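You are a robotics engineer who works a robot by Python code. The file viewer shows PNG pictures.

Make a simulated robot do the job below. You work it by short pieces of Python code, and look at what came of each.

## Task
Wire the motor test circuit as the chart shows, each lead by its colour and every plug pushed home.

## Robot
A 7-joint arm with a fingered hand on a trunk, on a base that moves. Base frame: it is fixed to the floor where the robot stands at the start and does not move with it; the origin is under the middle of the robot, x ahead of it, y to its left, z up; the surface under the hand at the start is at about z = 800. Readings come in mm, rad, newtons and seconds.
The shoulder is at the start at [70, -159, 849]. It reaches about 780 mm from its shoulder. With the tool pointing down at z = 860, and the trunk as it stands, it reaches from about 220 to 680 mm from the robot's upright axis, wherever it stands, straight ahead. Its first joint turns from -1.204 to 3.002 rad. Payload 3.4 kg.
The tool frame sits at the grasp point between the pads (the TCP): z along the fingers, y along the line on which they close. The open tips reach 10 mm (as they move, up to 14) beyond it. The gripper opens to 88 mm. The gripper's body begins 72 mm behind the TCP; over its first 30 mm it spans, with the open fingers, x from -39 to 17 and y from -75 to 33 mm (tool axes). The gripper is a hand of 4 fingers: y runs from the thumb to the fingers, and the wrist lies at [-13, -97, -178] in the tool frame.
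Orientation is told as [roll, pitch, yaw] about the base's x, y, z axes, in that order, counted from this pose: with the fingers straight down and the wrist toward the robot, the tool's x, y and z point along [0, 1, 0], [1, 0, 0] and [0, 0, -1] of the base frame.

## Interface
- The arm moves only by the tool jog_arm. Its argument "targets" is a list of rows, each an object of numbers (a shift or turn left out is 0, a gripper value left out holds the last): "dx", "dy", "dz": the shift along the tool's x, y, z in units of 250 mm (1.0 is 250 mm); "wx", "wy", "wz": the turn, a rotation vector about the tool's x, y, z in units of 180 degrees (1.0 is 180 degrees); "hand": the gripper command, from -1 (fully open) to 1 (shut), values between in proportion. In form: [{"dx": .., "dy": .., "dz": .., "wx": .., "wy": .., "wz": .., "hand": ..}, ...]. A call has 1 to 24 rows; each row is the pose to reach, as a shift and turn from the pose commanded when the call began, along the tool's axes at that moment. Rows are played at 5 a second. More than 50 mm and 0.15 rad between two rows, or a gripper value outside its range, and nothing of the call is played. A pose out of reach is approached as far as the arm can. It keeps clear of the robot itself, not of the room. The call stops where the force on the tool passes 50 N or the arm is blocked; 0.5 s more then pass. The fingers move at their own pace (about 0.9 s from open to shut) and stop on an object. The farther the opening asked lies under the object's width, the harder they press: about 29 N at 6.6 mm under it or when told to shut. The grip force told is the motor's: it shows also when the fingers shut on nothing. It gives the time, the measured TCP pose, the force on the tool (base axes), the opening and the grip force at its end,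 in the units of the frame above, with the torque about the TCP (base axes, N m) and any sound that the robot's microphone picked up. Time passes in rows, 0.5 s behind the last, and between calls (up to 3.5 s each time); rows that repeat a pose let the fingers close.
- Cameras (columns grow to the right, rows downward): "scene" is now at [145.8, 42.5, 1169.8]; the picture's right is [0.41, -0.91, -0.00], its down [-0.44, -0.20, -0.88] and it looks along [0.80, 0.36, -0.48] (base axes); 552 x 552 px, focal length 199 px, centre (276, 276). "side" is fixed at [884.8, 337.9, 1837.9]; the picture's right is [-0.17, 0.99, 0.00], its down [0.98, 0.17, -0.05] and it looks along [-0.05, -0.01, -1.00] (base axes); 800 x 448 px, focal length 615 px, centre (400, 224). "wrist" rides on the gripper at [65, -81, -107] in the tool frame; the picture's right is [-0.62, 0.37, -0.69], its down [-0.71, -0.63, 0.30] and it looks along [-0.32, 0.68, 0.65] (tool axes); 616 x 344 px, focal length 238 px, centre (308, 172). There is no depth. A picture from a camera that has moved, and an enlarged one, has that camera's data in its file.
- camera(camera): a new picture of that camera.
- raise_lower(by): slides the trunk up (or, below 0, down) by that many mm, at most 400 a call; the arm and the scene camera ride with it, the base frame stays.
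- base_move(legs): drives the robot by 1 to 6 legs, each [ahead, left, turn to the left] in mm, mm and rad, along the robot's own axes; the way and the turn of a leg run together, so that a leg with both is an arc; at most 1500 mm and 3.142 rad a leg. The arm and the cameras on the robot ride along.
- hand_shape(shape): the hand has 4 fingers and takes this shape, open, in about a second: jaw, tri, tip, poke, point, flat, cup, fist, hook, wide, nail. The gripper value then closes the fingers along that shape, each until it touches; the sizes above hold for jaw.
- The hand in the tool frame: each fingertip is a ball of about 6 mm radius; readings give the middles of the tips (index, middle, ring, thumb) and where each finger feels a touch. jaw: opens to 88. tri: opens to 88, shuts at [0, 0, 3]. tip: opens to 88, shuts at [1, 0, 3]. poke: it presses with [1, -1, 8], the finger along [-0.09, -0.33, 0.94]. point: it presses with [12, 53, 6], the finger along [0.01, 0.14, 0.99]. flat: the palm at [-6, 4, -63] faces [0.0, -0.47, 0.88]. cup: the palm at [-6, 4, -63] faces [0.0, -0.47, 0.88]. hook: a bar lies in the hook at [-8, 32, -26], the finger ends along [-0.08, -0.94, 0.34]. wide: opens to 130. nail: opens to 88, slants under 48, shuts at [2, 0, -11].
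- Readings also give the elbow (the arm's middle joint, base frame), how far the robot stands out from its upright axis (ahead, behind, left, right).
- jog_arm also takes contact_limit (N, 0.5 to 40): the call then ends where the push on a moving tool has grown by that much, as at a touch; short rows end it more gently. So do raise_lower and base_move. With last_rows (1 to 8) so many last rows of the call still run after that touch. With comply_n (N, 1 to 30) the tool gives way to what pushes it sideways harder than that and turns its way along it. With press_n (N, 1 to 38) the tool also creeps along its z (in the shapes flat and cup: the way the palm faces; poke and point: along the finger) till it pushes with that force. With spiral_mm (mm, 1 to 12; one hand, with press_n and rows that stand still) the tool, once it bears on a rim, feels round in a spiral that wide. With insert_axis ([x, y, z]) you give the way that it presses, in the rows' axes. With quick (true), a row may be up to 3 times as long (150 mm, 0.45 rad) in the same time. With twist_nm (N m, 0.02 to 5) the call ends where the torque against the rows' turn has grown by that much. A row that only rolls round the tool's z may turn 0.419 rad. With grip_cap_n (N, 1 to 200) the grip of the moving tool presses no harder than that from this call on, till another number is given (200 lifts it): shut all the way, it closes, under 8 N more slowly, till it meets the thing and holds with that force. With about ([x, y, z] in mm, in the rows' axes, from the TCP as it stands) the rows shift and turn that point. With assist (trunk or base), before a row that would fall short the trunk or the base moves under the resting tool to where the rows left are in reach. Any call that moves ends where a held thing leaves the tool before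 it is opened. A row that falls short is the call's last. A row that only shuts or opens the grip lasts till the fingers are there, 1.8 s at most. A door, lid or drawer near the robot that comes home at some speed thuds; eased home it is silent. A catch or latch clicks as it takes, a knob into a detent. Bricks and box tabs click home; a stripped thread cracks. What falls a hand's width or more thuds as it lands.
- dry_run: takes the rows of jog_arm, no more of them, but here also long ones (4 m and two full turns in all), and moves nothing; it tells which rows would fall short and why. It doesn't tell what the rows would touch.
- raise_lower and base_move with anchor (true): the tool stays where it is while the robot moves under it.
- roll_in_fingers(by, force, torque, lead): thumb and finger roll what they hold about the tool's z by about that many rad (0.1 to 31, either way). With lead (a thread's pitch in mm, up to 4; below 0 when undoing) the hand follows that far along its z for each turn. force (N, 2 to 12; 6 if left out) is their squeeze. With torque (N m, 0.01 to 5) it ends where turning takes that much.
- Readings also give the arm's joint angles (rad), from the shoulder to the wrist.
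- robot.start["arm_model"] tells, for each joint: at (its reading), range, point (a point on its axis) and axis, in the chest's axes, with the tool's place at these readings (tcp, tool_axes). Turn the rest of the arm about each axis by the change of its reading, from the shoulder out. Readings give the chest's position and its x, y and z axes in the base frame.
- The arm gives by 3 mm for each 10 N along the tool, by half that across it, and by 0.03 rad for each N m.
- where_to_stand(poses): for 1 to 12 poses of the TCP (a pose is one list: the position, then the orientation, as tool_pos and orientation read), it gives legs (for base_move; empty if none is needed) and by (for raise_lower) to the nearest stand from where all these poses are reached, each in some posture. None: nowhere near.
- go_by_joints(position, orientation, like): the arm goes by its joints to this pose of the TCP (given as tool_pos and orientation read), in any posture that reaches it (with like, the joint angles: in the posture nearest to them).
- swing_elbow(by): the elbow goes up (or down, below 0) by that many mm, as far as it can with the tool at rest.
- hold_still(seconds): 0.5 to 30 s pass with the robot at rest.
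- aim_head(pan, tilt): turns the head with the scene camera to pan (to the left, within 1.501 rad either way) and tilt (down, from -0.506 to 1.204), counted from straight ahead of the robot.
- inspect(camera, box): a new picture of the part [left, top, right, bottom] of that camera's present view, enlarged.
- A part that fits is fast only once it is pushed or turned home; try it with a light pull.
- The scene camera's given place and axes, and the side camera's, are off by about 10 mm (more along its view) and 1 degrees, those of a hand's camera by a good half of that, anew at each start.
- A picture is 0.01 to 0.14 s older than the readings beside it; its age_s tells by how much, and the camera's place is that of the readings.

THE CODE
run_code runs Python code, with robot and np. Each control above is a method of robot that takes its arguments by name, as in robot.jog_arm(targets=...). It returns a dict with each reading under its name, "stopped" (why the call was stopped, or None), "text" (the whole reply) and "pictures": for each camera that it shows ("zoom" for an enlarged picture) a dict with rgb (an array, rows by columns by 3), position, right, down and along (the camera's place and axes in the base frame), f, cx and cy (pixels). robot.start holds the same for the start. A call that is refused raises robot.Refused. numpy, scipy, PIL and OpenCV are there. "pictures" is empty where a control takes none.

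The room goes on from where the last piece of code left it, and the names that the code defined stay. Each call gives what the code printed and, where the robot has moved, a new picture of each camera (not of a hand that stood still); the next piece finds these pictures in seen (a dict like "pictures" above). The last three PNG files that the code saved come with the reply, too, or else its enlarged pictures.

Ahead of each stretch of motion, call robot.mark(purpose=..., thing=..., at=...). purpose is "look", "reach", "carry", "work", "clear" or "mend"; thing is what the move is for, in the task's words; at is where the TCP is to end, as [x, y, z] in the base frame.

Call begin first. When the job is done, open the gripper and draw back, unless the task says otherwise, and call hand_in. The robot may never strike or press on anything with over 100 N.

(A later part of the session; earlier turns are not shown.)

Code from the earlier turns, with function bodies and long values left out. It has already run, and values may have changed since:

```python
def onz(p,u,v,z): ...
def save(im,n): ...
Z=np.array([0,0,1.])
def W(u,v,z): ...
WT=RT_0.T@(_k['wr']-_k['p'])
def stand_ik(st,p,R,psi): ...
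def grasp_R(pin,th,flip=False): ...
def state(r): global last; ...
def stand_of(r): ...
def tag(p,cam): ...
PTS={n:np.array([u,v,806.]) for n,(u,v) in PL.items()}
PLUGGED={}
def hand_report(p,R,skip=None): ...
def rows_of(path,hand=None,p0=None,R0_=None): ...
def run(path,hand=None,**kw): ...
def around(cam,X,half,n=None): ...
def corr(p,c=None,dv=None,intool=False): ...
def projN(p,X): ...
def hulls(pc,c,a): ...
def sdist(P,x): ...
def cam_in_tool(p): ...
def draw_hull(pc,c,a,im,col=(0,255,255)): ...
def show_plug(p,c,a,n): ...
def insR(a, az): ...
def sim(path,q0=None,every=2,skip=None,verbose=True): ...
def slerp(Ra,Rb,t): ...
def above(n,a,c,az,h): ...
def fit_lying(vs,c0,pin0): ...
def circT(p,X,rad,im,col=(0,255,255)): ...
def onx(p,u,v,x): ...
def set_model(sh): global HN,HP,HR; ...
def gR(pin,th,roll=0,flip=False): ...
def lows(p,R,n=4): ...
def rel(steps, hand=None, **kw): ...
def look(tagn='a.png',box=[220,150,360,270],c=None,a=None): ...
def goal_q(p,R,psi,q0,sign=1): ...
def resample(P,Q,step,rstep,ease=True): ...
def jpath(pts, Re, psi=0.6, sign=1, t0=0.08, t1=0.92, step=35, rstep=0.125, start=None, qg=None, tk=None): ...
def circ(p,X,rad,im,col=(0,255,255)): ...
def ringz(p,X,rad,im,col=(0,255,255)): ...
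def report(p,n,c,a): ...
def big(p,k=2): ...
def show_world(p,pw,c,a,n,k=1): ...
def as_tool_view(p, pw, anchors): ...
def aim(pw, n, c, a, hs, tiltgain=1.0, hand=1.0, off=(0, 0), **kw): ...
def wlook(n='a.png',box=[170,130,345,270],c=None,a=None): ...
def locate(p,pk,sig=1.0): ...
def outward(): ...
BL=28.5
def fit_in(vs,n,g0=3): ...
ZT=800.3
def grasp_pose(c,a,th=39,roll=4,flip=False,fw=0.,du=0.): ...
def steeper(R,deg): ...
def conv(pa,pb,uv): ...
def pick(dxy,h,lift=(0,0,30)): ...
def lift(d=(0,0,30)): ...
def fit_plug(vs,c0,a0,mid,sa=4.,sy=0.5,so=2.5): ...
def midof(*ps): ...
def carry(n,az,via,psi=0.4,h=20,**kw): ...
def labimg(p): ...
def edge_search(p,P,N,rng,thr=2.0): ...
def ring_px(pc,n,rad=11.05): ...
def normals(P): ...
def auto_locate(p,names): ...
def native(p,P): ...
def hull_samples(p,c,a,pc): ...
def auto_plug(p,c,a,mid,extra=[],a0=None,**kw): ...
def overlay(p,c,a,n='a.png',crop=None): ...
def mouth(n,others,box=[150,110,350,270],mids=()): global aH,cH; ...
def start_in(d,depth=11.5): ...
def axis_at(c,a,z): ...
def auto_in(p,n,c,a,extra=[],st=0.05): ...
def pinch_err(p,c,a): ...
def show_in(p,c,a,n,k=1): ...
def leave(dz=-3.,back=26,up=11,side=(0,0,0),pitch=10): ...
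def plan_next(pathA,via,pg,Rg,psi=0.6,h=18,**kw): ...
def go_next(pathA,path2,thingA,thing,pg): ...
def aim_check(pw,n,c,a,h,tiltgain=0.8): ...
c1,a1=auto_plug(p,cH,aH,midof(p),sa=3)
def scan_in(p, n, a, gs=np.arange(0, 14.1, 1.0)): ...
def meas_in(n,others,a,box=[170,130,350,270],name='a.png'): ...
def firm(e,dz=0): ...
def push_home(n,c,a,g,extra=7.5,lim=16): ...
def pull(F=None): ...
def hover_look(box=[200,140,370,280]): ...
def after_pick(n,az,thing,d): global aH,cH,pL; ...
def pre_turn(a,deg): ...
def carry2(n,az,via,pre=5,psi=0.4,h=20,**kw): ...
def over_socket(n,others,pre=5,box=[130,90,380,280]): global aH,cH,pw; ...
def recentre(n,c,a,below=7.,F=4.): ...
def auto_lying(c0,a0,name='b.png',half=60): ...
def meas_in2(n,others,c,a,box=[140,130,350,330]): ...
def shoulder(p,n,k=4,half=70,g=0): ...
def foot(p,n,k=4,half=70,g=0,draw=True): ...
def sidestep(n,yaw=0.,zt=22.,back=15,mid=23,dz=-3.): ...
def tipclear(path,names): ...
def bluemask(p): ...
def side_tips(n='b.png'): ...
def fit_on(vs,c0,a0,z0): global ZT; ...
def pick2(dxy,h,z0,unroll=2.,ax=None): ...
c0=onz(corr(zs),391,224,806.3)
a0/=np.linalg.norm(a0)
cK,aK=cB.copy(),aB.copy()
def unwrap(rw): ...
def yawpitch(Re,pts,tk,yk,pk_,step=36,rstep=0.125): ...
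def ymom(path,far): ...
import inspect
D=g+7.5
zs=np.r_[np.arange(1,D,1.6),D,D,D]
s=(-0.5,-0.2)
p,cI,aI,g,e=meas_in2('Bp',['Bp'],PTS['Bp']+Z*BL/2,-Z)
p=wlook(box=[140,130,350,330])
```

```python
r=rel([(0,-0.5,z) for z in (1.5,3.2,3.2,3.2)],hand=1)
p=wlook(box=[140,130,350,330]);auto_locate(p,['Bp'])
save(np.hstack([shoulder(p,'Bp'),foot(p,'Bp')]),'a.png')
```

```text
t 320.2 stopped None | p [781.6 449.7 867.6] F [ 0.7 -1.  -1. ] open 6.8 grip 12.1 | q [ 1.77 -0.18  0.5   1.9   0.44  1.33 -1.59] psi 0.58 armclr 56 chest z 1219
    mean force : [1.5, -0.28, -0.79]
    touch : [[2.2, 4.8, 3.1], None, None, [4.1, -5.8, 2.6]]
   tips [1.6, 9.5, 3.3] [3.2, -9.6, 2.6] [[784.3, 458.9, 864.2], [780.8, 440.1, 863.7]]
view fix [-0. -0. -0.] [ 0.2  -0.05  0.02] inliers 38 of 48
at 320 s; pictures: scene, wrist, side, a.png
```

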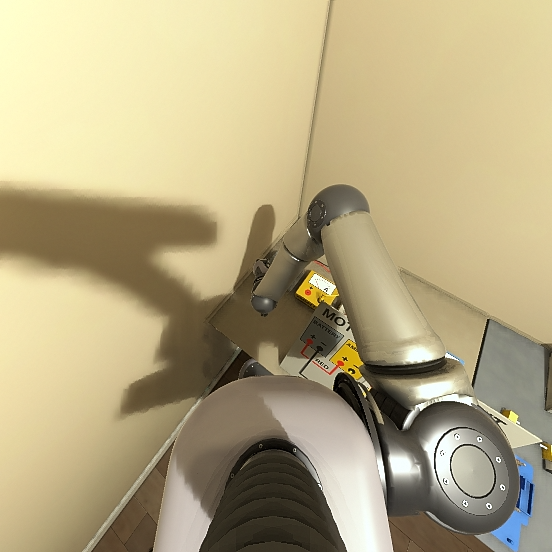

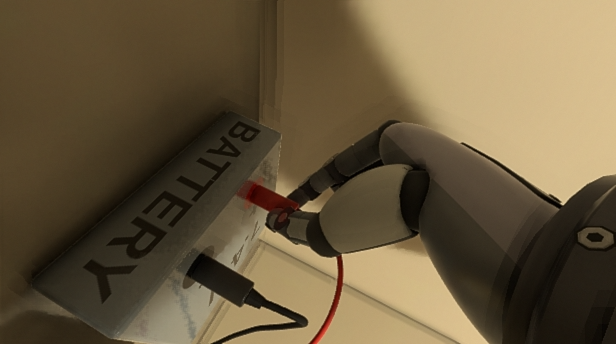

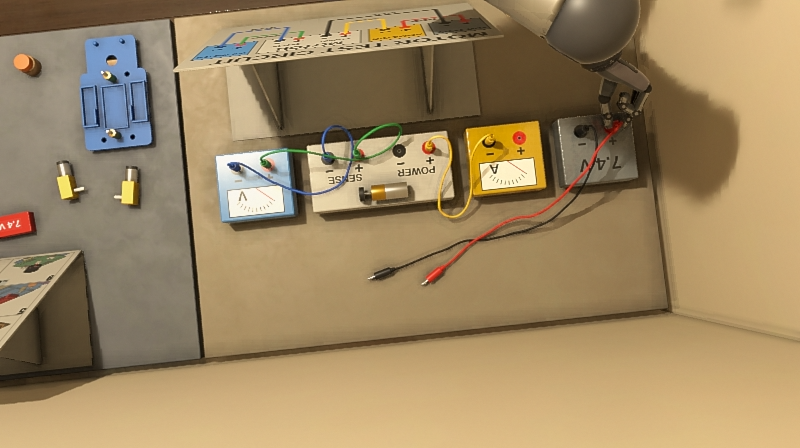

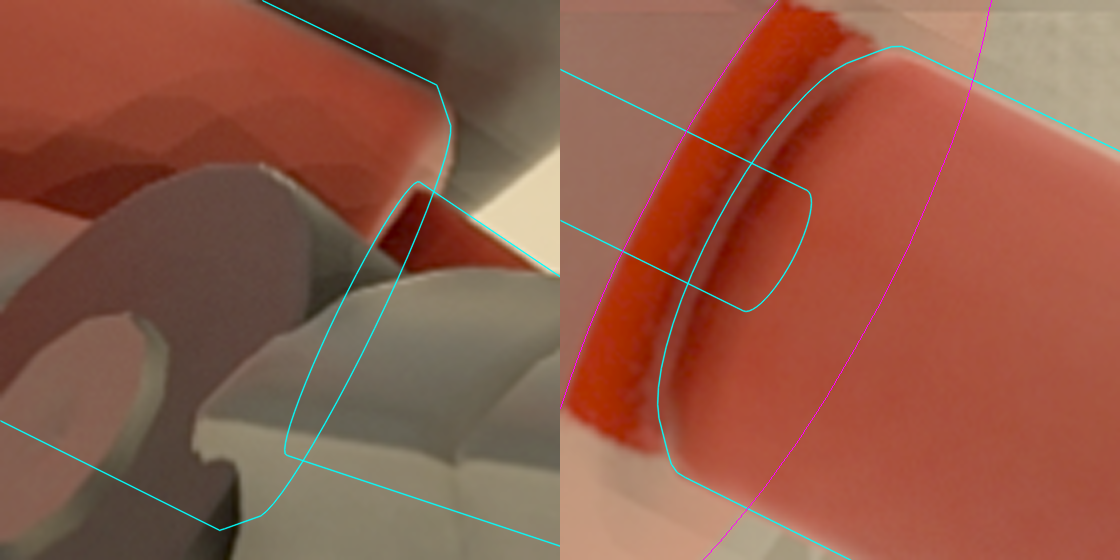

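```python
PLUGGED['Bp']='r'
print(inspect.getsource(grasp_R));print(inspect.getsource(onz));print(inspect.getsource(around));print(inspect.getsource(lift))
ps=robot.camera(camera='side')['pictures']['side']
z=around('side',np.array([930,200,806.]),150) if False else None
c0=onz(corr(ps),(433.5,276),806.4);c1=onz(corr(ps),(423,284.5),806.4);print(c0,c1)
a0=(c1-c0)/np.linalg.norm(c1-c0)
cR,aR=auto_lying(c0,a0,'b.png',half=70);cK,aK=auto_lying(cK,aK,'c.png')
print(cR,aR,cK,aK)
z=robot.inspect(camera='side',box=[350,100,660,300])['pictures']['zoom'];save(z['rgb'],'a.png')
```

```text
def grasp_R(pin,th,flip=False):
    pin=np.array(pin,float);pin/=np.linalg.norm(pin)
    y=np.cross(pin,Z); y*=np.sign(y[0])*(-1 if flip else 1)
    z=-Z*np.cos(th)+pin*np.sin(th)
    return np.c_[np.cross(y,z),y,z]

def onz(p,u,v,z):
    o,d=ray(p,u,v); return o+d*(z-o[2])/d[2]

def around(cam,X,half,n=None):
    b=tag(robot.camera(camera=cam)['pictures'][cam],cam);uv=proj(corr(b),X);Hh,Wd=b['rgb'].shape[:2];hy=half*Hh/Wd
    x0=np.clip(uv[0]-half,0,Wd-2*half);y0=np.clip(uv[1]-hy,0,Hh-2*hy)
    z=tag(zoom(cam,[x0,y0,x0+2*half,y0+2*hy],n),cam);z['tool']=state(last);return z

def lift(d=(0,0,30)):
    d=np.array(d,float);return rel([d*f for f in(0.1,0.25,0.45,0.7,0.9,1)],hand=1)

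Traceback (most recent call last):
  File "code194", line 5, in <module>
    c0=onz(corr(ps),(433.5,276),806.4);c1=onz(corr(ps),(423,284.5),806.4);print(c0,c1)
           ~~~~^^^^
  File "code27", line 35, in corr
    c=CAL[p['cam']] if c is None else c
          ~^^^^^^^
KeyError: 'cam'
at 320 s; pictures: none, as the robot has not moved
```

```python
ps=tag(robot.camera(camera='side')['pictures']['side'],'side')
c0=onz(corr(ps),433.5,276,806.4);c1=onz(corr(ps),423,284.5,806.4);print(c0,c1)
a0=(c1-c0)/np.linalg.norm(c1-c0)
cR,aR=auto_lying(c0,a0,'b.png',half=70);cK,aK=auto_lying(cK,aK,'c.png')
print(cR,aR,cK,aK)
z=robot.inspect(camera='side',box=[350,100,660,300])['pictures']['zoom'];save(z['rgb'],'a.png')
```

```text
[991.07820051 137.54313634 806.4       ] [1003.18137223  118.60184889  806.4       ]
lying [989.1 139.  806.4] [ 0.561 -0.828  0.   ] rms 0.44 [-0. -0. -0.]
lying [977.6  54.3 806.4] [ 0.255 -0.967  0.   ] rms 0.56 [ 0. -0. -0.]
[989.12153779 139.02878358 806.42232192] [ 0.56118281 -0.82769189  0.        ] [977.55913235  54.34998285 806.42075403] [ 0.25524247 -0.96687708  0.        ]
at 320 s; pictures: b.png, c.png, a.png
```

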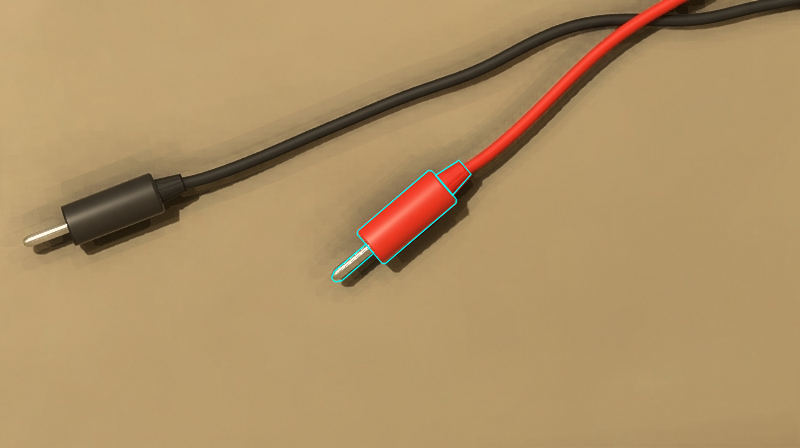

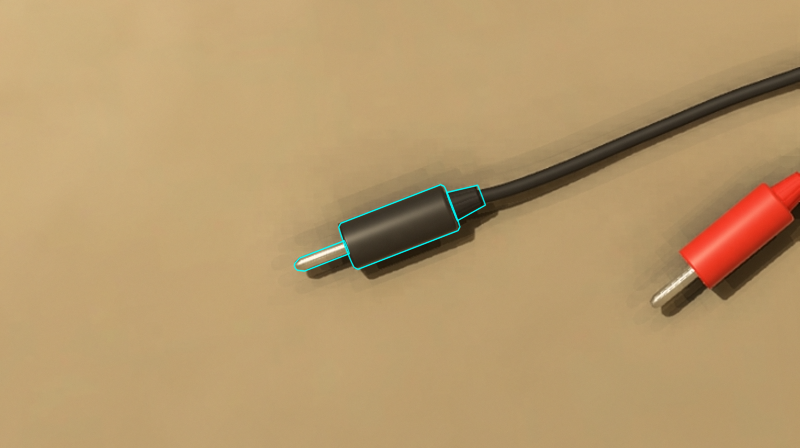

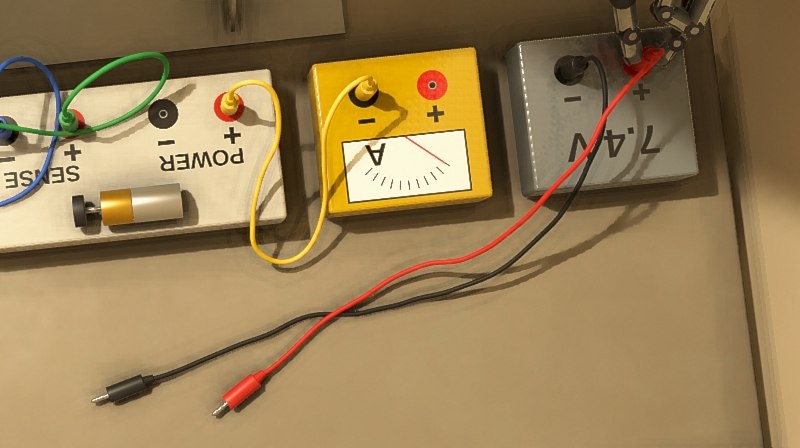

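```python
cB,aB=cR.copy(),aR.copy()
pg,Rg=grasp_pose(cB,aB,41,1.5,True)
print('grasp',pg.round(1),hand_report(pg,Rg),lows(pg,Rg))
st=stand_of(last)
for psi in (-0.2,0,0.2,0.4,0.6,0.8,1.0):
    print('   ',psi,[(q.round(2).tolist(),int(c)) for q,c in stand_ik(st,pg,Rg,psi)])
c_,a_=np.array([-0.3,0.2,4.4]),np.array([0.81,0,0.586])
for az in range(-60,200,15):
    pe,Re=above('Ap',a_,c_,az,-9)
    cam=pe+Re@np.array([65,-81,-107.]);wr=pe+Re@WT
    print('az',az,'env %d %s'%hand_report(pe,Re)[:2],lows(pe,Re,2),'cam',cam.round(0),'wrist',wr.round(0))
    for psi in (0.2,0.6,1.0):
        print('      ',psi,[(q.round(2).tolist(),int(c)) for q,c in stand_ik(st,pe,Re,psi)])
```

```text
-0.2 [([1.33, 0.11, -0.15, 0.56, -0.45, -1.45, -2.77], 55), ([1.33, 0.11, -0.15, 0.56, 2.69, 1.45, 0.37], 55)]
    0 [([1.33, 0.16, 0.04, 0.56, -0.65, -1.48, -2.72], 55), ([1.33, 0.16, 0.04, 0.56, 2.49, 1.48, 0.42], 55)]
    0.2 [([1.32, 0.22, 0.23, 0.56, -0.84, -1.52, -2.68], 55), ([1.32, 0.22, 0.23, 0.56, 2.3, 1.52, 0.46], 55)]
    0.4 [([1.3, 0.27, 0.43, 0.56, -1.04, -1.56, -2.65], 55), ([1.3, 0.27, 0.43, 0.56, 2.1, 1.56, 0.49], 55)]
    0.6 [([1.27, 0.32, 0.63, 0.56, -1.23, -1.61, -2.63], 55), ([1.27, 0.32, 0.63, 0.56, 1.91, 1.61, 0.51], 55)]
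    0.8 [([1.23, 0.36, 0.84, 0.56, -1.42, -1.66, -2.61], 54), ([1.23, 0.36, 0.84, 0.56, 1.72, 1.66, 0.53], 54)]
    1.0 [([1.18, 0.39, 1.05, 0.56, -1.61, -1.72, -2.61], 48), ([1.18, 0.39, 1.05, 0.56, 1.53, 1.72, 0.53], 48)]
az -60 env 88 palm4 [('palm2', np.float64(9.1)), ('palm4', np.float64(9.3))] cam [852. 164. 873.] wrist [866. 151. 977.]
       0.2 [([1.88, 0.55, 0.0, 1.8, 0.93, -0.97, 2.12], 130), ([1.88, 0.55, 0.0, 1.8, -2.21, 0.97, -1.02], 130)]
       0.6 [([1.82, 0.87, 0.28, 1.8, 0.47, -0.78, 2.43], 125), ([1.82, 0.87, 0.28, 1.8, -2.67, 0.78, -0.71], 125)]
       1.0 [([1.52, 1.14, 0.78, 1.8, -0.11, -0.72, 2.87], 102)]
az -45 env 94 iMCP [('palm4', np.float64(4.8)), ('iMCP', np.float64(7.9))] cam [884. 186. 873.] wrist [902. 177. 977.]
       0.2 [([1.83, 0.49, 0.04, 1.63, 0.66, -1.1, 2.25], 132), ([1.83, 0.49, 0.04, 1.63, -2.48, 1.1, -0.89], 132)]
       0.6 [([1.76, 0.78, 0.36, 1.63, 0.23, -0.98, 2.55], 122)]
       1.0 [([1.49, 1.03, 0.85, 1.63, -0.24, -0.98, 2.89], 99)]
az -30 env 101 iMCP [('iMCP', np.float64(0.1)), ('palm4', np.float64(7.9))] cam [910. 217. 873.] wrist [930. 212. 977.]
       0.2 [([1.77, 0.42, 0.09, 1.45, 0.46, -1.26, 2.31], 120), ([1.77, 0.42, 0.09, 1.45, -2.68, 1.26, -0.83], 120)]
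       0.6 [([1.69, 0.68, 0.43, 1.45, 0.07, -1.19, 2.57], 118)]
       1.0 [([1.46, 0.89, 0.89, 1.45, -0.34, -1.23, 2.85], 95), ([1.46, 0.89, 0.89, 1.45, 2.8, 1.23, -0.29], 95)]
az -15 env 106 wrist [('PIP', np.float64(0.4)), ('iMCP', np.float64(2.5))] cam [927. 252. 873.] wrist [947. 253. 977.]
       0.2 [([1.71, 0.33, 0.13, 1.28, 0.3, -1.42, 2.31], 102), ([1.71, 0.33, 0.13, 1.28, -2.85, 1.42, -0.83], 102)]
       0.6 [([1.63, 0.56, 0.48, 1.28, -0.07, -1.39, 2.54], 102)]
       1.0 [([1.43, 0.75, 0.92, 1.28, -0.43, -1.45, 2.77], 91), ([1.43, 0.75, 0.92, 1.28, 2.71, 1.45, -0.37], 91)]
az 0 env 100 wrist [('PIP', np.float64(-3.4)), ('mid', np.float64(10.4))] cam [935. 291. 873.] wrist [953. 298. 977.]
       0.2 [([1.65, 0.24, 0.16, 1.13, 0.15, -1.56, 2.26], 96)]
       0.6 [([1.57, 0.44, 0.52, 1.13, -0.2, -1.57, 2.47], 96)]
       1.0 [([1.4, 0.6, 0.94, 1.13, -0.53, -1.64, 2.66], 86), ([1.4, 0.6, 0.94, 1.13, 2.61, 1.64, -0.48], 86)]
az 15 env 105 wrist [('PIP', np.float64(3.5)), ('DIP', np.float64(12.1))] cam [931. 331. 873.] wrist [948. 342. 977.]
       0.2 [([1.59, 0.14, 0.17, 0.99, -0.0, -1.68, 2.18], 101)]
       0.6 [([1.53, 0.32, 0.54, 0.99, -0.33, -1.71, 2.37], 99), ([1.53, 0.32, 0.54, 0.99, 2.81, 1.71, -0.78], 99)]
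       1.0 [([1.38, 0.46, 0.95, 0.99, -0.66, -1.8, 2.53], 81), ([1.38, 0.46, 0.95, 0.99, 2.48, 1.8, -0.61], 81)]
az 30 env 112 wrist [('PIP', np.float64(13.6)), ('DIP', np.float64(14.1))] cam [918. 368. 873.] wrist [932. 383. 977.]
       0.2 [([1.56, 0.04, 0.18, 0.9, -0.15, -1.75, 2.08], 103)]
       0.6 [([1.49, 0.2, 0.55, 0.9, -0.48, -1.81, 2.24], 94), ([1.49, 0.2, 0.55, 0.9, 2.66, 1.81, -0.9], 94)]
       1.0 [([1.37, 0.33, 0.94, 0.9, -0.8, -1.91, 2.38], 76), ([1.37, 0.33, 0.94, 0.9, 2.34, 1.91, -0.76], 76)]
az 45 env 77 wrist [('DIP', np.float64(17.2)), ('thIP', np.float64(20.6))] cam [896. 401. 873.] wrist [905. 419. 977.]
       0.2 [([1.54, -0.06, 0.18, 0.87, -0.31, -1.78, 1.96], 73), ([1.54, -0.06, 0.18, 0.87, 2.84, 1.78, -1.18], 73)]
       0.6 [([1.48, 0.1, 0.54, 0.87, -0.63, -1.85, 2.11], 73), ([1.48, 0.1, 0.54, 0.87, 2.51, 1.85, -1.03], 73)]
       1.0 [([1.37, 0.23, 0.92, 0.87, -0.96, -1.97, 2.24], 73), ([1.37, 0.23, 0.92, 0.87, 2.18, 1.97, -0.91], 73)]
az 60 env 49 wrist [('cam', np.float64(14.2)), ('DIP', np.float64(17.2))] cam [866. 427. 873.] wrist [870. 446. 977.]
       0.2 [([1.56, -0.15, 0.18, 0.91, -0.46, -1.75, 1.86], 45), ([1.56, -0.15, 0.18, 0.91, 2.69, 1.75, -1.28], 45)]
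       0.6 [([1.5, 0.02, 0.53, 0.91, -0.79, -1.85, 2.01], 45), ([1.5, 0.02, 0.53, 0.91, 2.35, 1.85, -1.14], 45)]
       1.0 [([1.38, 0.16, 0.9, 0.91, -1.11, -1.98, 2.11], 45), ([1.38, 0.16, 0.9, 0.91, 2.03, 1.98, -1.03], 45)]
az 75 env 32 wrist [('cam', np.float64(14.2)), ('DIP', np.float64(17.2))] cam [830. 444. 873.] wrist [829. 464. 977.]
       0.2 [([1.6, -0.23, 0.18, 1.01, -0.6, -1.67, 1.79], 28), ([1.6, -0.23, 0.18, 1.01, 2.54, 1.67, -1.35], 28)]
       0.6 [([1.53, -0.04, 0.52, 1.01, -0.94, -1.8, 1.93], 28), ([1.53, -0.04, 0.52, 1.01, 2.21, 1.8, -1.21], 28)]
       1.0 [([1.41, 0.11, 0.88, 1.01, -1.26, -1.97, 2.02], 28), ([1.41, 0.11, 0.88, 1.01, 1.88, 1.97, -1.12], 28)]
az 90 env 25 wrist [('cam', np.float64(-11.4)), ('stalk', np.float64(11.4))] cam [791. 451. 873.] wrist [785. 470. 977.]
       0.2 [([1.66, -0.3, 0.2, 1.14, -0.75, -1.57, 1.75], 21), ([1.66, -0.3, 0.2, 1.14, 2.39, 1.57, -1.39], 21)]
       0.6 [([1.58, -0.1, 0.52, 1.14, -1.08, -1.74, 1.88], 21), ([1.58, -0.1, 0.52, 1.14, 2.06, 1.74, -1.26], 21)]
       1.0 [([1.44, 0.07, 0.85, 1.14, -1.41, -1.94, 1.95], 21), ([1.44, 0.07, 0.85, 1.14, 1.74, 1.94, -1.19], 21)]
az 105 env 30 wrist [('cam', np.float64(12.9)), ('DIP', np.float64(17.2))] cam [751. 448. 873.] wrist [740. 465. 977.]
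       0.2 [([1.72, -0.37, 0.23, 1.3, -0.91, -1.46, 1.75], 26), ([1.72, -0.37, 0.23, 1.3, 2.23, 1.46, -1.39], 26)]
       0.6 [([1.63, -0.14, 0.52, 1.3, -1.24, -1.67, 1.86], 26), ([1.63, -0.14, 0.52, 1.3, 1.9, 1.67, -1.28], 26)]
       1.0 [([1.47, 0.05, 0.83, 1.3, -1.55, -1.91, 1.9], 26), ([1.47, 0.05, 0.83, 1.3, 1.59, 1.91, -1.24], 26)]
az 120 env 47 wrist [('DIP', np.float64(17.2)), ('thIP', np.float64(20.6))] cam [714. 435. 873.] wrist [699. 448. 977.]
       0.2 []
       0.6 [([1.67, -0.17, 0.52, 1.48, -1.41, -1.61, 1.87], 43), ([1.67, -0.17, 0.52, 1.48, 1.74, 1.61, -1.28], 43)]
       1.0 [([1.5, 0.04, 0.8, 1.48, -1.71, -1.87, 1.87], 43), ([1.5, 0.04, 0.8, 1.48, 1.43, 1.87, -1.27], 43)]
az 135 env 74 wrist [('DIP', np.float64(17.2)), ('thIP', np.float64(20.6))] cam [681. 413. 873.] wrist [663. 422. 977.]
       0.2 []
       0.6 [([1.71, -0.2, 0.52, 1.65, -1.59, -1.57, 1.89], 70), ([1.71, -0.2, 0.52, 1.65, 1.55, 1.57, -1.25], 70)]
       1.0 [([1.53, 0.04, 0.77, 1.65, -1.88, -1.85, 1.84], 55), ([1.53, 0.04, 0.77, 1.65, 1.26, 1.85, -1.3], 55)]
az 150 env 92 wrist2 [('DIP', np.float64(17.2)), ('thIP', np.float64(20.8))] cam [655. 382. 873.] wrist [636. 387. 977.]
       0.2 []
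       0.6 [([1.74, -0.21, 0.5, 1.82, -1.81, -1.55, 1.92], 64), ([1.74, -0.21, 0.5, 1.82, 1.33, 1.55, -1.22], 64)]
       1.0 [([1.55, 0.06, 0.73, 1.82, -2.08, -1.84, 1.81], 36), ([1.55, 0.06, 0.73, 1.82, 1.06, 1.84, -1.33], 36)]
az 165 env 57 wrist2 [('DIP', np.float64(17.2)), ('thIP', np.float64(20.8))] cam [638. 347. 873.] wrist [618. 346. 977.]
       0.2 []
       0.6 [([1.75, -0.2, 0.48, 1.97, -2.06, -1.56, 1.95], 43), ([1.75, -0.2, 0.48, 1.97, 1.09, 1.56, -1.19], 43)]
       1.0 [([1.56, 0.09, 0.68, 1.97, -2.31, -1.83, 1.76], 11), ([1.56, 0.09, 0.68, 1.97, 0.83, 1.83, -1.38], 11)]
az 180 env 20 wrist2 [('DIP', np.float64(17.2)), ('thIP', np.float64(20.6))] cam [631. 308. 873.] wrist [612. 302. 977.]
       0.2 []
       0.6 [([1.73, -0.16, 0.43, 2.11, -2.34, -1.62, 1.95], 13), ([1.73, -0.16, 0.43, 2.11, 0.8, 1.62, -1.2], 13)]
       1.0 [([1.56, 0.15, 0.61, 2.11, -2.6, -1.83, 1.68], -15), ([1.56, 0.15, 0.61, 2.11, 0.55, 1.83, -1.47], -15)]
az 195 env -15 wrist [('DIP', np.float64(17.2)), ('thIP', np.float64(20.6))] cam [634. 268. 873.] wrist [617. 257. 977.]
       0.2 []
       0.6 [([1.7, -0.06, 0.36, 2.22, -2.7, -1.68, 1.86], -25), ([1.7, -0.06, 0.36, 2.22, 0.45, 1.68, -1.29], -25)]
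       1.0 [([1.54, 0.27, 0.54, 2.22, 0.2, 1.79, -1.62], -40)]
at 320 s; pictures: none, as the robot has not moved
```

```python
pa,Ra=state(last)
pathA,p1,R1=leave(dz=-3,up=14)
print(p1)
for via,tk,t0,t1 in (([[755,430,935],[800,340,975],[900,230,940],[975,152,860]],None,0.02,0.85),
                     ([[750,430,930],[790,340,965],[900,230,930],[978,150,855]],None,0.08,0.85)):
    path2=plan_next(pathA,[np.array(v,float) for v in via],pg,Rg,psi=0.6,t0=t0,t1=t1,tk=tk)
    sim(pathA+path2,skip=None);print()
```

```text
[755.76556631 452.75637458 881.6       ]
0 [782. 450. 865.] [ 1.76 -0.18  0.49  1.89  0.44  1.32 -1.58] psi 0.58 arm 55 env 40 PIP low 9 mid2 lim 0.22 err 0.0 dq 0.00
2 [778. 450. 866.] [ 1.77 -0.17  0.5   1.91  0.44  1.31 -1.58] psi 0.60 arm 55 env 40 PIP low 13 mid2 lim 0.23 err 0.0 dq 0.02
4 [756. 453. 882.] [ 1.85 -0.1   0.59  2.    0.47  1.21 -1.56] psi 0.66 arm 60 env 37 PIP low 28 DIP lim 0.30 err 0.1 dq 0.05
6 [755. 440. 919.] [ 1.94 -0.04  0.67  2.1   0.59  1.29 -1.52] psi 0.71 arm 69 env 48 iMCP low 43 DIP lim 0.36 err 0.1 dq 0.09
8 [756. 423. 941.] [ 1.95  0.02  0.75  2.14  0.72  1.42 -1.38] psi 0.79 arm 77 env 64 iMCP low 61 DIP lim 0.37 err 0.1 dq 0.07
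10 [764. 402. 956.] [ 1.95  0.09  0.81  2.18  0.82  1.54 -1.23] psi 0.86 arm 79 env 87 iMCP low 78 DIP lim 0.34 err 0.1 dq 0.08
12 [776. 379. 966.] [ 1.94  0.17  0.84  2.2   0.9   1.64 -1.06] psi 0.91 arm 77 env 85 flange low 88 DIP lim 0.32 err 0.1 dq 0.08
14 [789. 358. 973.] [ 1.93  0.25  0.87  2.2   0.98  1.73 -0.89] psi 0.96 arm 75 env 75 flange low 99 thIP lim 0.28 err 0.1 dq 0.09
16 [801. 339. 975.] [ 1.9   0.31  0.89  2.18  1.05  1.8  -0.7 ] psi 1.01 arm 73 env 69 flange low 104 thIP lim 0.20 err 0.1 dq 0.09
18 [813. 322. 974.] [ 1.86  0.36  0.91  2.14  1.12  1.87 -0.51] psi 1.05 arm 72 env 67 flange low 109 thIP lim 0.14 err 0.1 dq 0.09
20 [826. 306. 971.] [ 1.82  0.41  0.93  2.09  1.19  1.92 -0.33] psi 1.09 arm 72 env 70 flange low 109 thIP lim 0.09 err 0.1 dq 0.09
22 [841. 290. 966.] [ 1.78  0.46  0.95  2.02  1.25  1.95 -0.15] psi 1.12 arm 76 env 77 flange low 105 thIP lim 0.06 err 0.1 dq 0.09
24 [856. 274. 961.] [1.74 0.5  0.97 1.94 1.31 1.97 0.03] psi 1.14 arm 84 env 89 flange low 103 thIP lim 0.04 err 0.1 dq 0.09
26 [872. 258. 954.] [1.7  0.54 0.99 1.84 1.36 1.98 0.2 ] psi 1.16 arm 96 env 106 flange low 104 ring2 lim 0.03 err 0.1 dq 0.08
28 [888. 242. 946.] [1.66 0.57 1.   1.73 1.42 1.98 0.37] psi 1.17 arm 113 env 120 wrist low 103 ring2 lim 0.03 err 0.1 dq 0.08
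30 [904. 226. 938.] [1.61 0.59 1.02 1.61 1.47 1.97 0.52] psi 1.17 arm 110 env 126 wrist low 103 DIP lim 0.03 err 0.1 dq 0.08
32 [922. 207. 925.] [1.56 0.6  1.03 1.46 1.52 1.95 0.66] psi 1.16 arm 104 env 101 cam low 93 DIP lim 0.05 err 0.1 dq 0.08
34 [943. 185. 905.] [1.49 0.6  1.04 1.26 1.56 1.91 0.76] psi 1.13 arm 96 env 74 cam low 81 ring lim 0.09 err 0.1 dq 0.11
36 [974. 153. 861.] [1.37 0.55 1.03 0.95 1.55 1.82 0.7 ] psi 1.06 arm 69 env 40 cam low 59 DIP lim 0.19 err 0.1 dq 0.17
38 [988. 141. 826.] [1.25 0.46 1.03 0.7  1.54 1.74 0.58] psi 1.00 arm 55 env 27 cam low 24 DIP lim 0.27 err 0.0 dq 0.09
n 39 min arm 55 env 27 low 9 lim 0.02 | max err 0.1 dq 0.17 end [1.25 0.46 1.03 0.7  1.54 1.74 0.58] psi 1.00 arm 55 env 27 cam low 24 DIP

0 [782. 450. 865.] [ 1.76 -0.18  0.49  1.89  0.44  1.32 -1.58] psi 0.58 arm 55 env 40 PIP low 9 mid2 lim 0.22 err 0.0 dq 0.00
2 [778. 450. 866.] [ 1.77 -0.17  0.5   1.91  0.44  1.31 -1.58] psi 0.60 arm 55 env 40 PIP low 13 mid2 lim 0.23 err 0.0 dq 0.02
4 [756. 453. 882.] [ 1.85 -0.1   0.59  2.    0.47  1.21 -1.56] psi 0.66 arm 60 env 37 PIP low 28 DIP lim 0.30 err 0.1 dq 0.05
6 [750. 433. 927.] [ 1.99 -0.03  0.65  2.16  0.55  1.26 -1.55] psi 0.67 arm 65 env 57 PIP low 51 DIP lim 0.35 err 0.1 dq 0.10
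8 [755. 410. 944.] [ 1.99  0.04  0.71  2.22  0.66  1.39 -1.41] psi 0.75 arm 67 env 78 iMCP low 66 DIP lim 0.29 err 0.1 dq 0.07
10 [765. 385. 955.] [ 1.99  0.12  0.75  2.26  0.75  1.51 -1.26] psi 0.82 arm 64 env 72 wrist2 low 74 DIP lim 0.25 err 0.1 dq 0.08
12 [777. 362. 962.] [ 1.97  0.2   0.78  2.28  0.83  1.6  -1.09] psi 0.88 arm 60 env 63 wrist2 low 85 DIP lim 0.24 err 0.1 dq 0.08
14 [788. 343. 965.] [ 1.94  0.27  0.81  2.27  0.9   1.69 -0.92] psi 0.93 arm 57 env 56 flange low 99 DIP lim 0.24 err 0.1 dq 0.09
16 [799. 328. 964.] [ 1.9   0.32  0.83  2.24  0.98  1.77 -0.75] psi 0.99 arm 55 env 53 flange low 103 thIP lim 0.24 err 0.1 dq 0.09
18 [811. 313. 962.] [ 1.86  0.37  0.86  2.19  1.04  1.83 -0.57] psi 1.03 arm 55 env 53 flange low 100 thIP lim 0.17 err 0.1 dq 0.09
20 [824. 299. 959.] [ 1.82  0.42  0.89  2.14  1.11  1.88 -0.39] psi 1.07 arm 56 env 58 flange low 94 thIP lim 0.13 err 0.1 dq 0.09
22 [838. 286. 955.] [ 1.77  0.47  0.91  2.06  1.17  1.92 -0.22] psi 1.11 arm 61 env 67 wrist2 low 91 thIP lim 0.09 err 0.1 dq 0.09
24 [853. 272. 950.] [ 1.73  0.51  0.94  1.98  1.24  1.94 -0.05] psi 1.13 arm 70 env 80 wrist2 low 91 thIP lim 0.06 err 0.1 dq 0.09
26 [868. 259. 944.] [1.69 0.54 0.97 1.88 1.3  1.96 0.12] psi 1.15 arm 84 env 98 wrist2 low 95 thIP lim 0.05 err 0.1 dq 0.08
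28 [884. 245. 938.] [1.65 0.57 0.99 1.77 1.36 1.97 0.28] psi 1.17 arm 101 env 119 wrist2 low 95 ring2 lim 0.04 err 0.1 dq 0.08
30 [899. 231. 931.] [1.6  0.58 1.02 1.65 1.42 1.97 0.44] psi 1.17 arm 109 env 125 wrist low 94 thIP lim 0.04 err 0.1 dq 0.08
32 [914. 215. 922.] [1.56 0.6  1.04 1.52 1.47 1.96 0.59] psi 1.17 arm 104 env 113 cam low 90 DIP lim 0.05 err 0.1 dq 0.07
34 [933. 196. 908.] [1.5  0.6  1.05 1.35 1.52 1.93 0.71] psi 1.16 arm 97 env 86 cam low 82 DIP lim 0.08 err 0.1 dq 0.09
36 [956. 173. 887.] [1.42 0.58 1.07 1.11 1.56 1.89 0.78] psi 1.12 arm 88 env 59 cam low 71 ring lim 0.12 err 0.1 dq 0.13
38 [984. 144. 838.] [1.29 0.5  1.05 0.79 1.53 1.77 0.62] psi 1.04 arm 58 env 30 cam low 35 DIP lim 0.24 err 0.1 dq 0.15
39 [988. 141. 826.] [1.25 0.46 1.04 0.7  1.52 1.75 0.58] psi 1.02 arm 55 env 27 cam low 24 DIP lim 0.26 err 0.0 dq 0.09
n 40 min arm 55 env 27 low 9 lim 0.04 | max err 0.1 dq 0.17 end [1.25 0.46 1.04 0.7  1.52 1.75 0.58] psi 1.02 arm 55 env 27 cam low 24 DIP
at 320 s; pictures: none, as the robot has not moved
```

```python
r=rel([(0.6,0,-z) for z in (2.5,5,7.5,9,9)],hand=1,contact_limit=12)
p=wlook(box=[140,130,350,330]);auto_locate(p,['Bp'])
save(np.hstack([shoulder(p,'Bp'),foot(p,'Bp')]),'a.png')
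```

```text
t 321.6 stopped None | p [781.2 450.9 863.4] F [ 0.1 -0.4  8.2] open 6.1 grip 11.9 | q [ 1.75 -0.19  0.49  1.88  0.44  1.33 -1.58] psi 0.58 armclr 56 chest z 1219
    touch : [[0.7, 5.9, 2.9], None, None, [1.4, -5.7, 2.9]]
   tips [0.7, 9.4, 2.6] [1.1, -10.1, 3.3] [[783.8, 460.0, 861.2], [782.2, 440.6, 860.7]]
view fix [-0.  0.  0.] [0.3  0.11 0.11] inliers 38 of 48
at 322 s; pictures: scene, wrist, side, a.png
```

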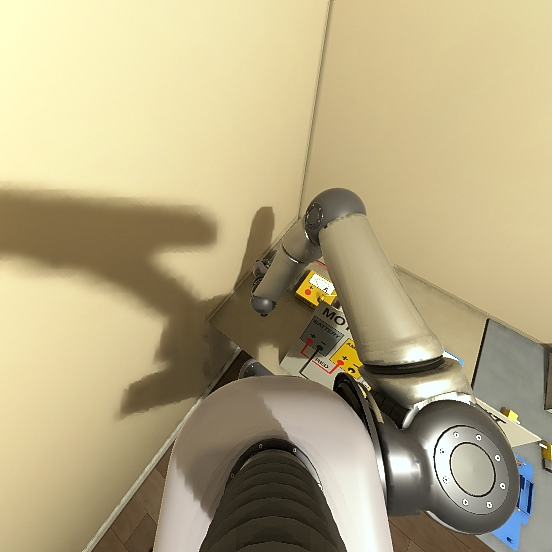

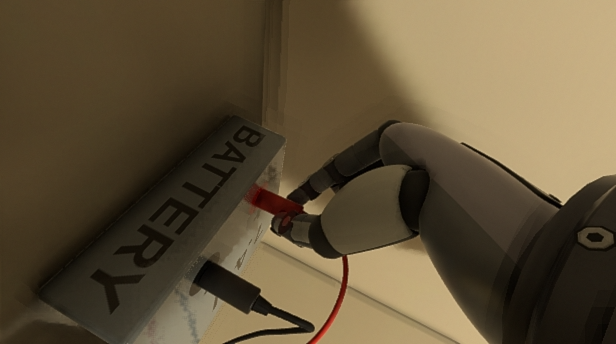

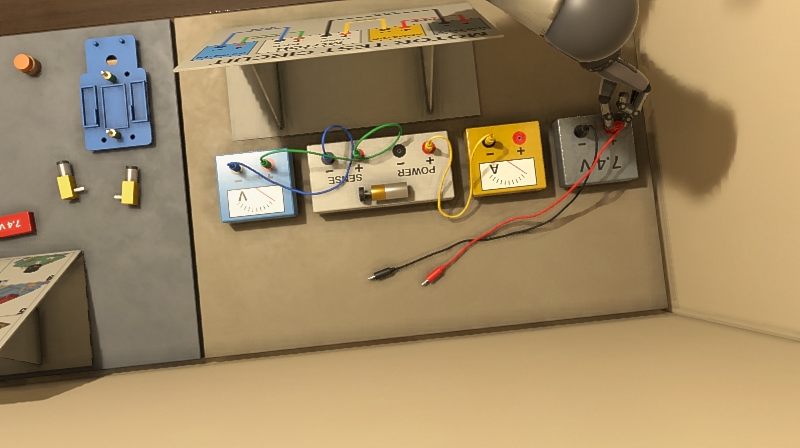

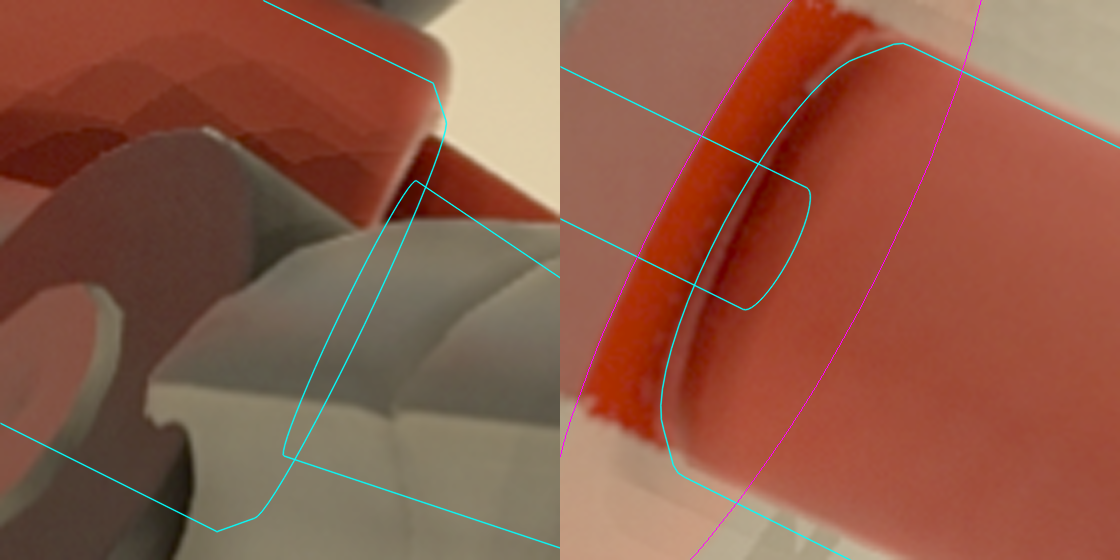

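```python
pathA,p1,R1=leave(dz=3.5,up=18)
via=[np.array(v,float) for v in [[755,430,935],[800,340,972],[900,230,935],[975,152,860]]]
robot.mark(purpose='clear',thing='red lead plug in battery plus',at=list(W(*p1)))
r=run(pathA,hand=0.58)
if not r['stopped']:
    path2=jpath(via+[pg+Z*18],Rg,psi=0.6,t0=0.02,t1=0.85,step=42,rstep=0.135)
    sim(path2,verbose=False)
    p=wlook(box=[100,100,350,330]);auto_locate(p,['Bp']);save(np.vstack([np.hstack([shoulder(p,'Bp'),foot(p,'Bp')]),np.hstack([shoulder(p,'Bm'),foot(p,'Bm')])]),'a.png')
    n=len(path2);print(n,robot.dry_run(targets=rows_of(path2[:n//2+1]))['text'][:80])
```

```text
t 324.0 stopped None | p [756.5 453.7 877.2] F [ 0.   0.1 -0.5] open 16.8 grip 0.0 | q [ 1.84 -0.1   0.58  1.99  0.46  1.22 -1.57] psi 0.67 armclr 59 chest z 1221
n 34 min arm 55 env 27 low 24 lim 0.01 | max err 0.1 dq 0.18 end [1.23 0.45 1.06 0.67 1.51 1.75 0.57] psi 1.03 arm 55 env 27 cam low 24 DIP
view fix [-0.   -0.01  0.  ] [0.47 0.15 0.55] inliers 39 of 48
34 every row is in reach
fingertips at the last pose, as now bent (base frame): [[7
at 324 s; pictures: scene, wrist, side, a.png
```

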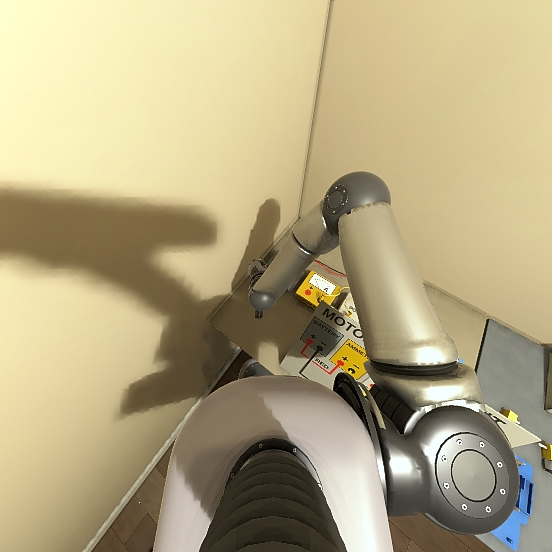

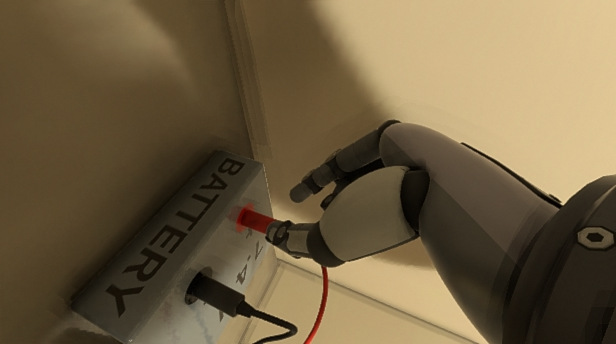

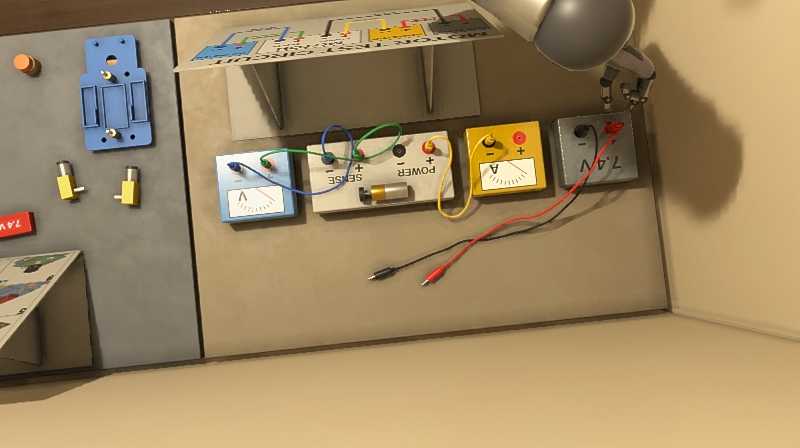

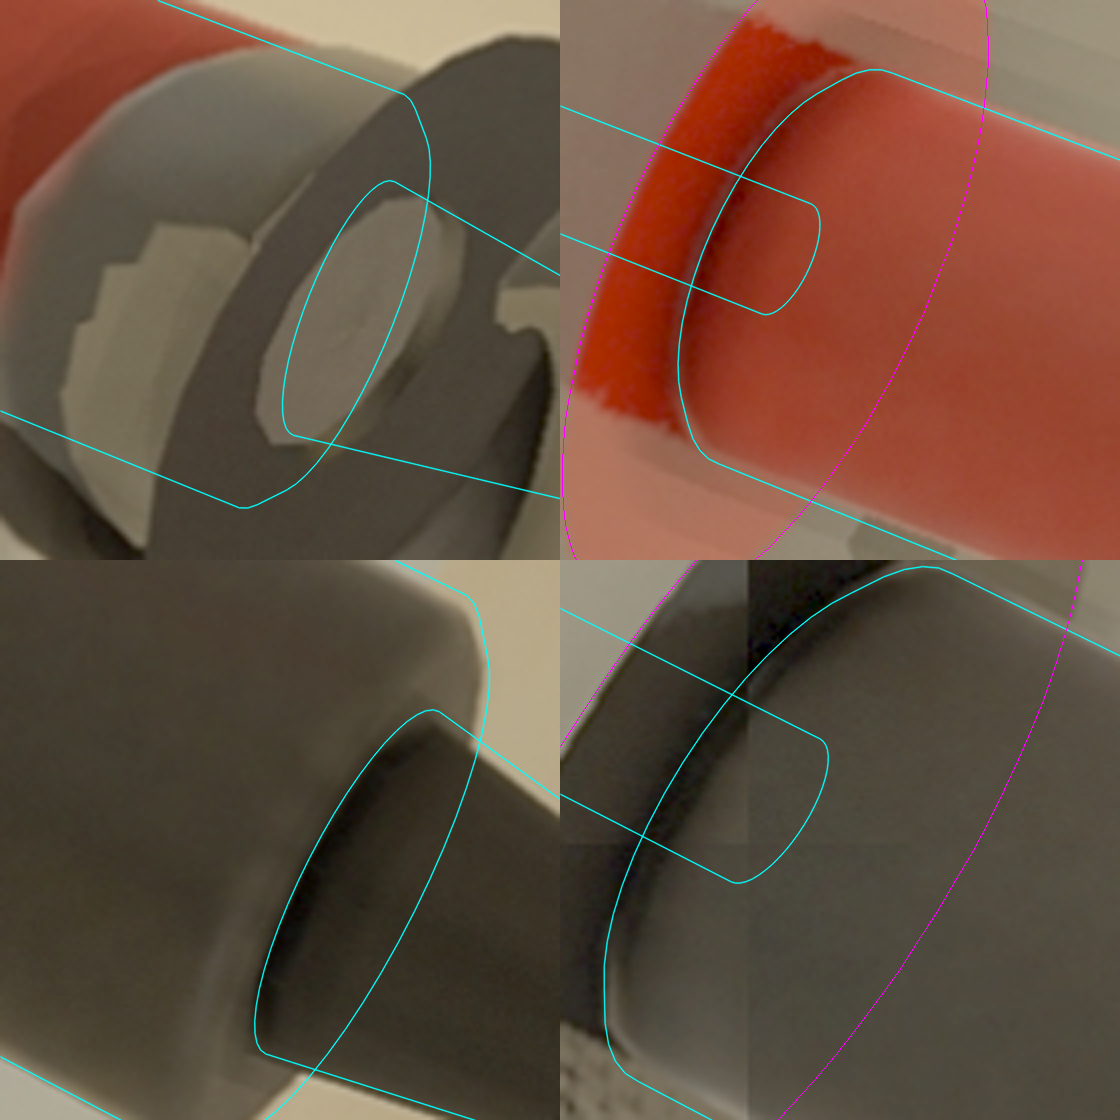

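```python
robot.mark(purpose='reach',thing='free plug of the red lead',at=list(W(*pg)))
r=run(path2,hand=0.58)
if not r['stopped']:
    p=hover_look();side_tips()
```

```text
t 328.5 stopped None | p [829.5 299.4 966.9] F [ 0.2  0.6 -0.4] open 16.8 grip 0.1 | q [ 1.98  0.26  0.75  2.05  1.39  1.73 -0.16] psi 0.83 armclr 83 chest z 1219
t 332.4 stopped None | p [990.2 140.  827. ] F [-0.4  0.1  0. ] open 16.8 grip 0.1 | q [1.36 0.37 0.62 0.69 1.91 1.62 0.56] psi 0.61 armclr 52 chest z 1218
pinch - plug [ 2.6  0.2 18.3] tips [ 2.8 -0.9 18.5]
at 332 s; pictures: scene, wrist, side, a.png, b.png
```

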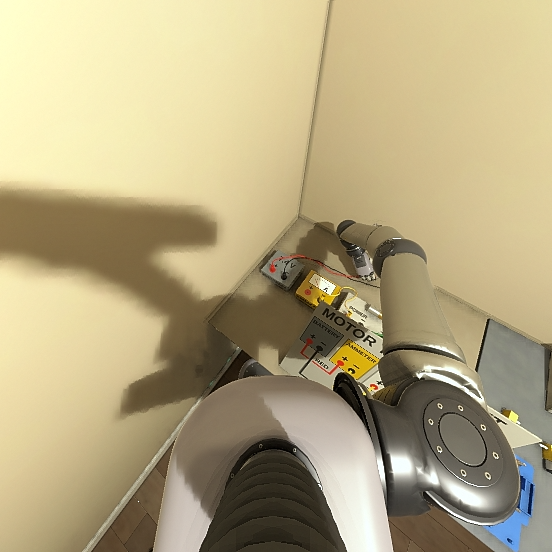

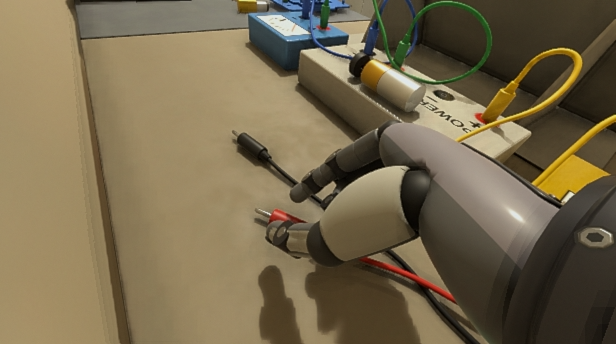

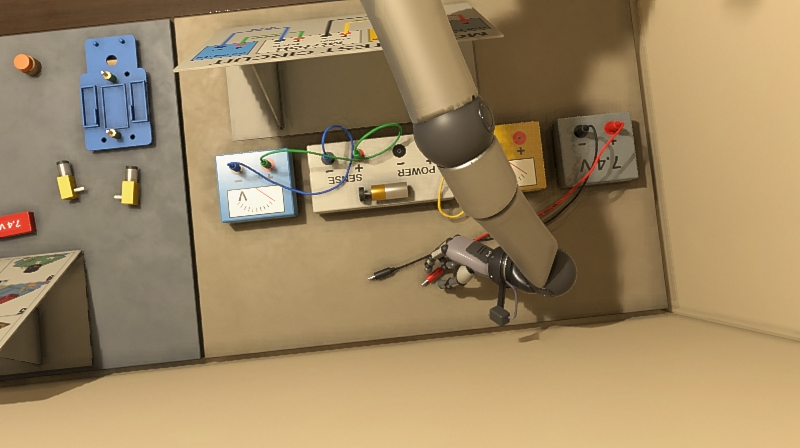

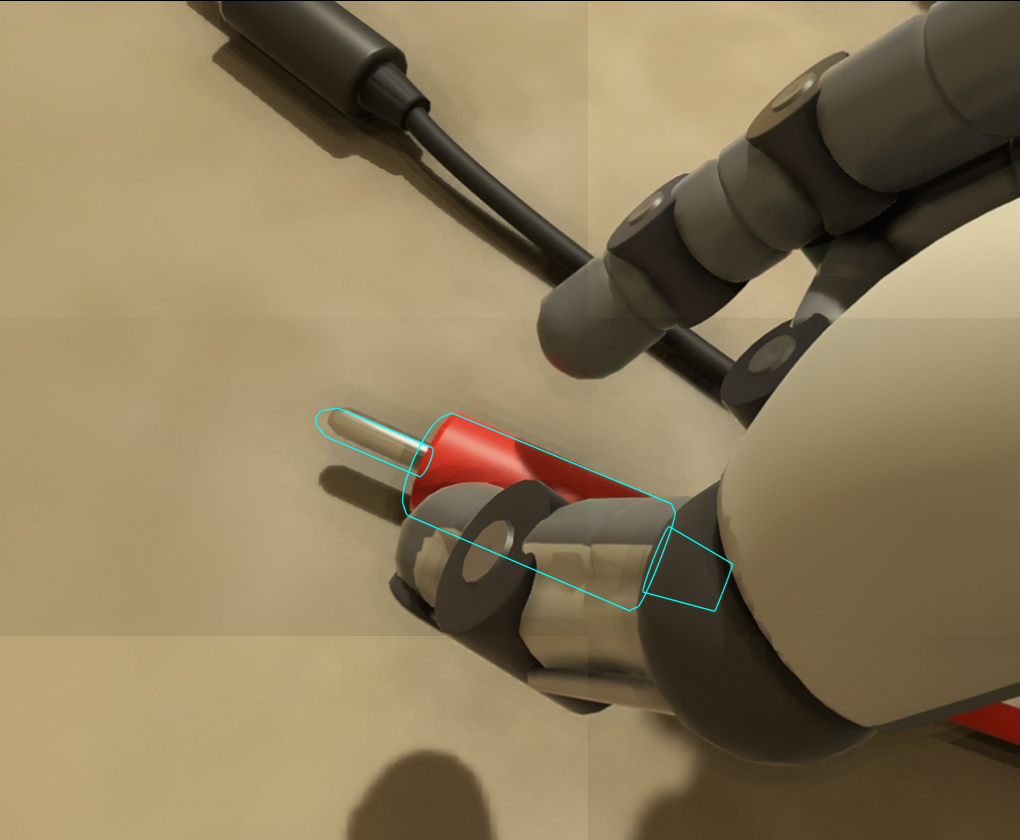

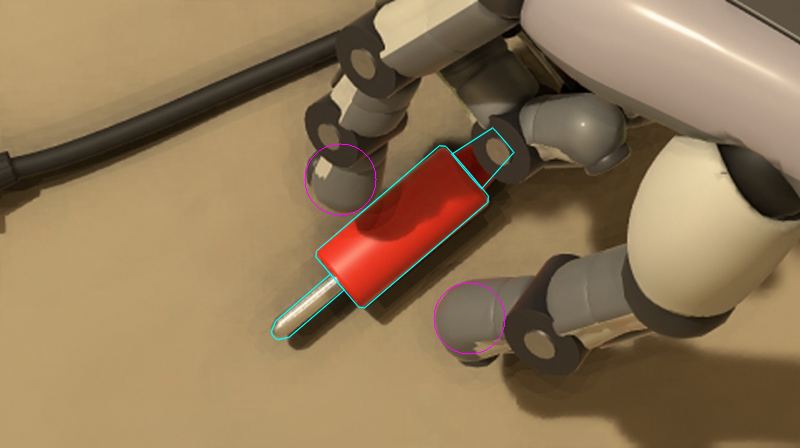

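```python
ok=pick2((-2.9,0.8),18.3,ZT,unroll=1.);print(ok)
p=look(box=[200,140,370,280]);side_tips()
```

```text
t 334.6 stopped stopped in row 9: the force on the tool changed by as much as was asked; the commanded pose now lies on the row's line, as far along as the tool got | p [986.2 142.4 810.7] F [ 1.6 -0.   1.1] open 20.2 grip 0.0 | q [1.28 0.31 0.63 0.55 1.92 1.63 0.5 ] psi 0.60 armclr 54 chest z 1218
    touch : [None, None, None, [-3.7, -18.1, 10.3]]
    stopped in row 9 : the force on the tool changed by as much as was asked; the commanded pose now lies on the row's line, as far along as the tool got
[[ 975.1  132.8  808.6]
 [1000.4  148.8  809.5]]
t 335.9 stopped None | p [983.8 144.8 810.2] F [0.3 0.3 5.2] open 4.1 grip 4.8 | q [1.27 0.31 0.63 0.55 1.92 1.64 0.5 ] psi 0.60 armclr 55 chest z 1218
    mean force : [-0.23, 0.48, 4.77]
    touch : [[-0.8, 8.1, 6.5], None, None, [-1.5, -8.8, 7.6]]
   tips [1.1, 11.3, 3.8] [0.9, -11.2, 3.0] [[976.3, 135.8, 808.0], [994.6, 148.9, 808.6]]
True
at 336 s; pictures: scene, wrist, side, a.png, b.png
```

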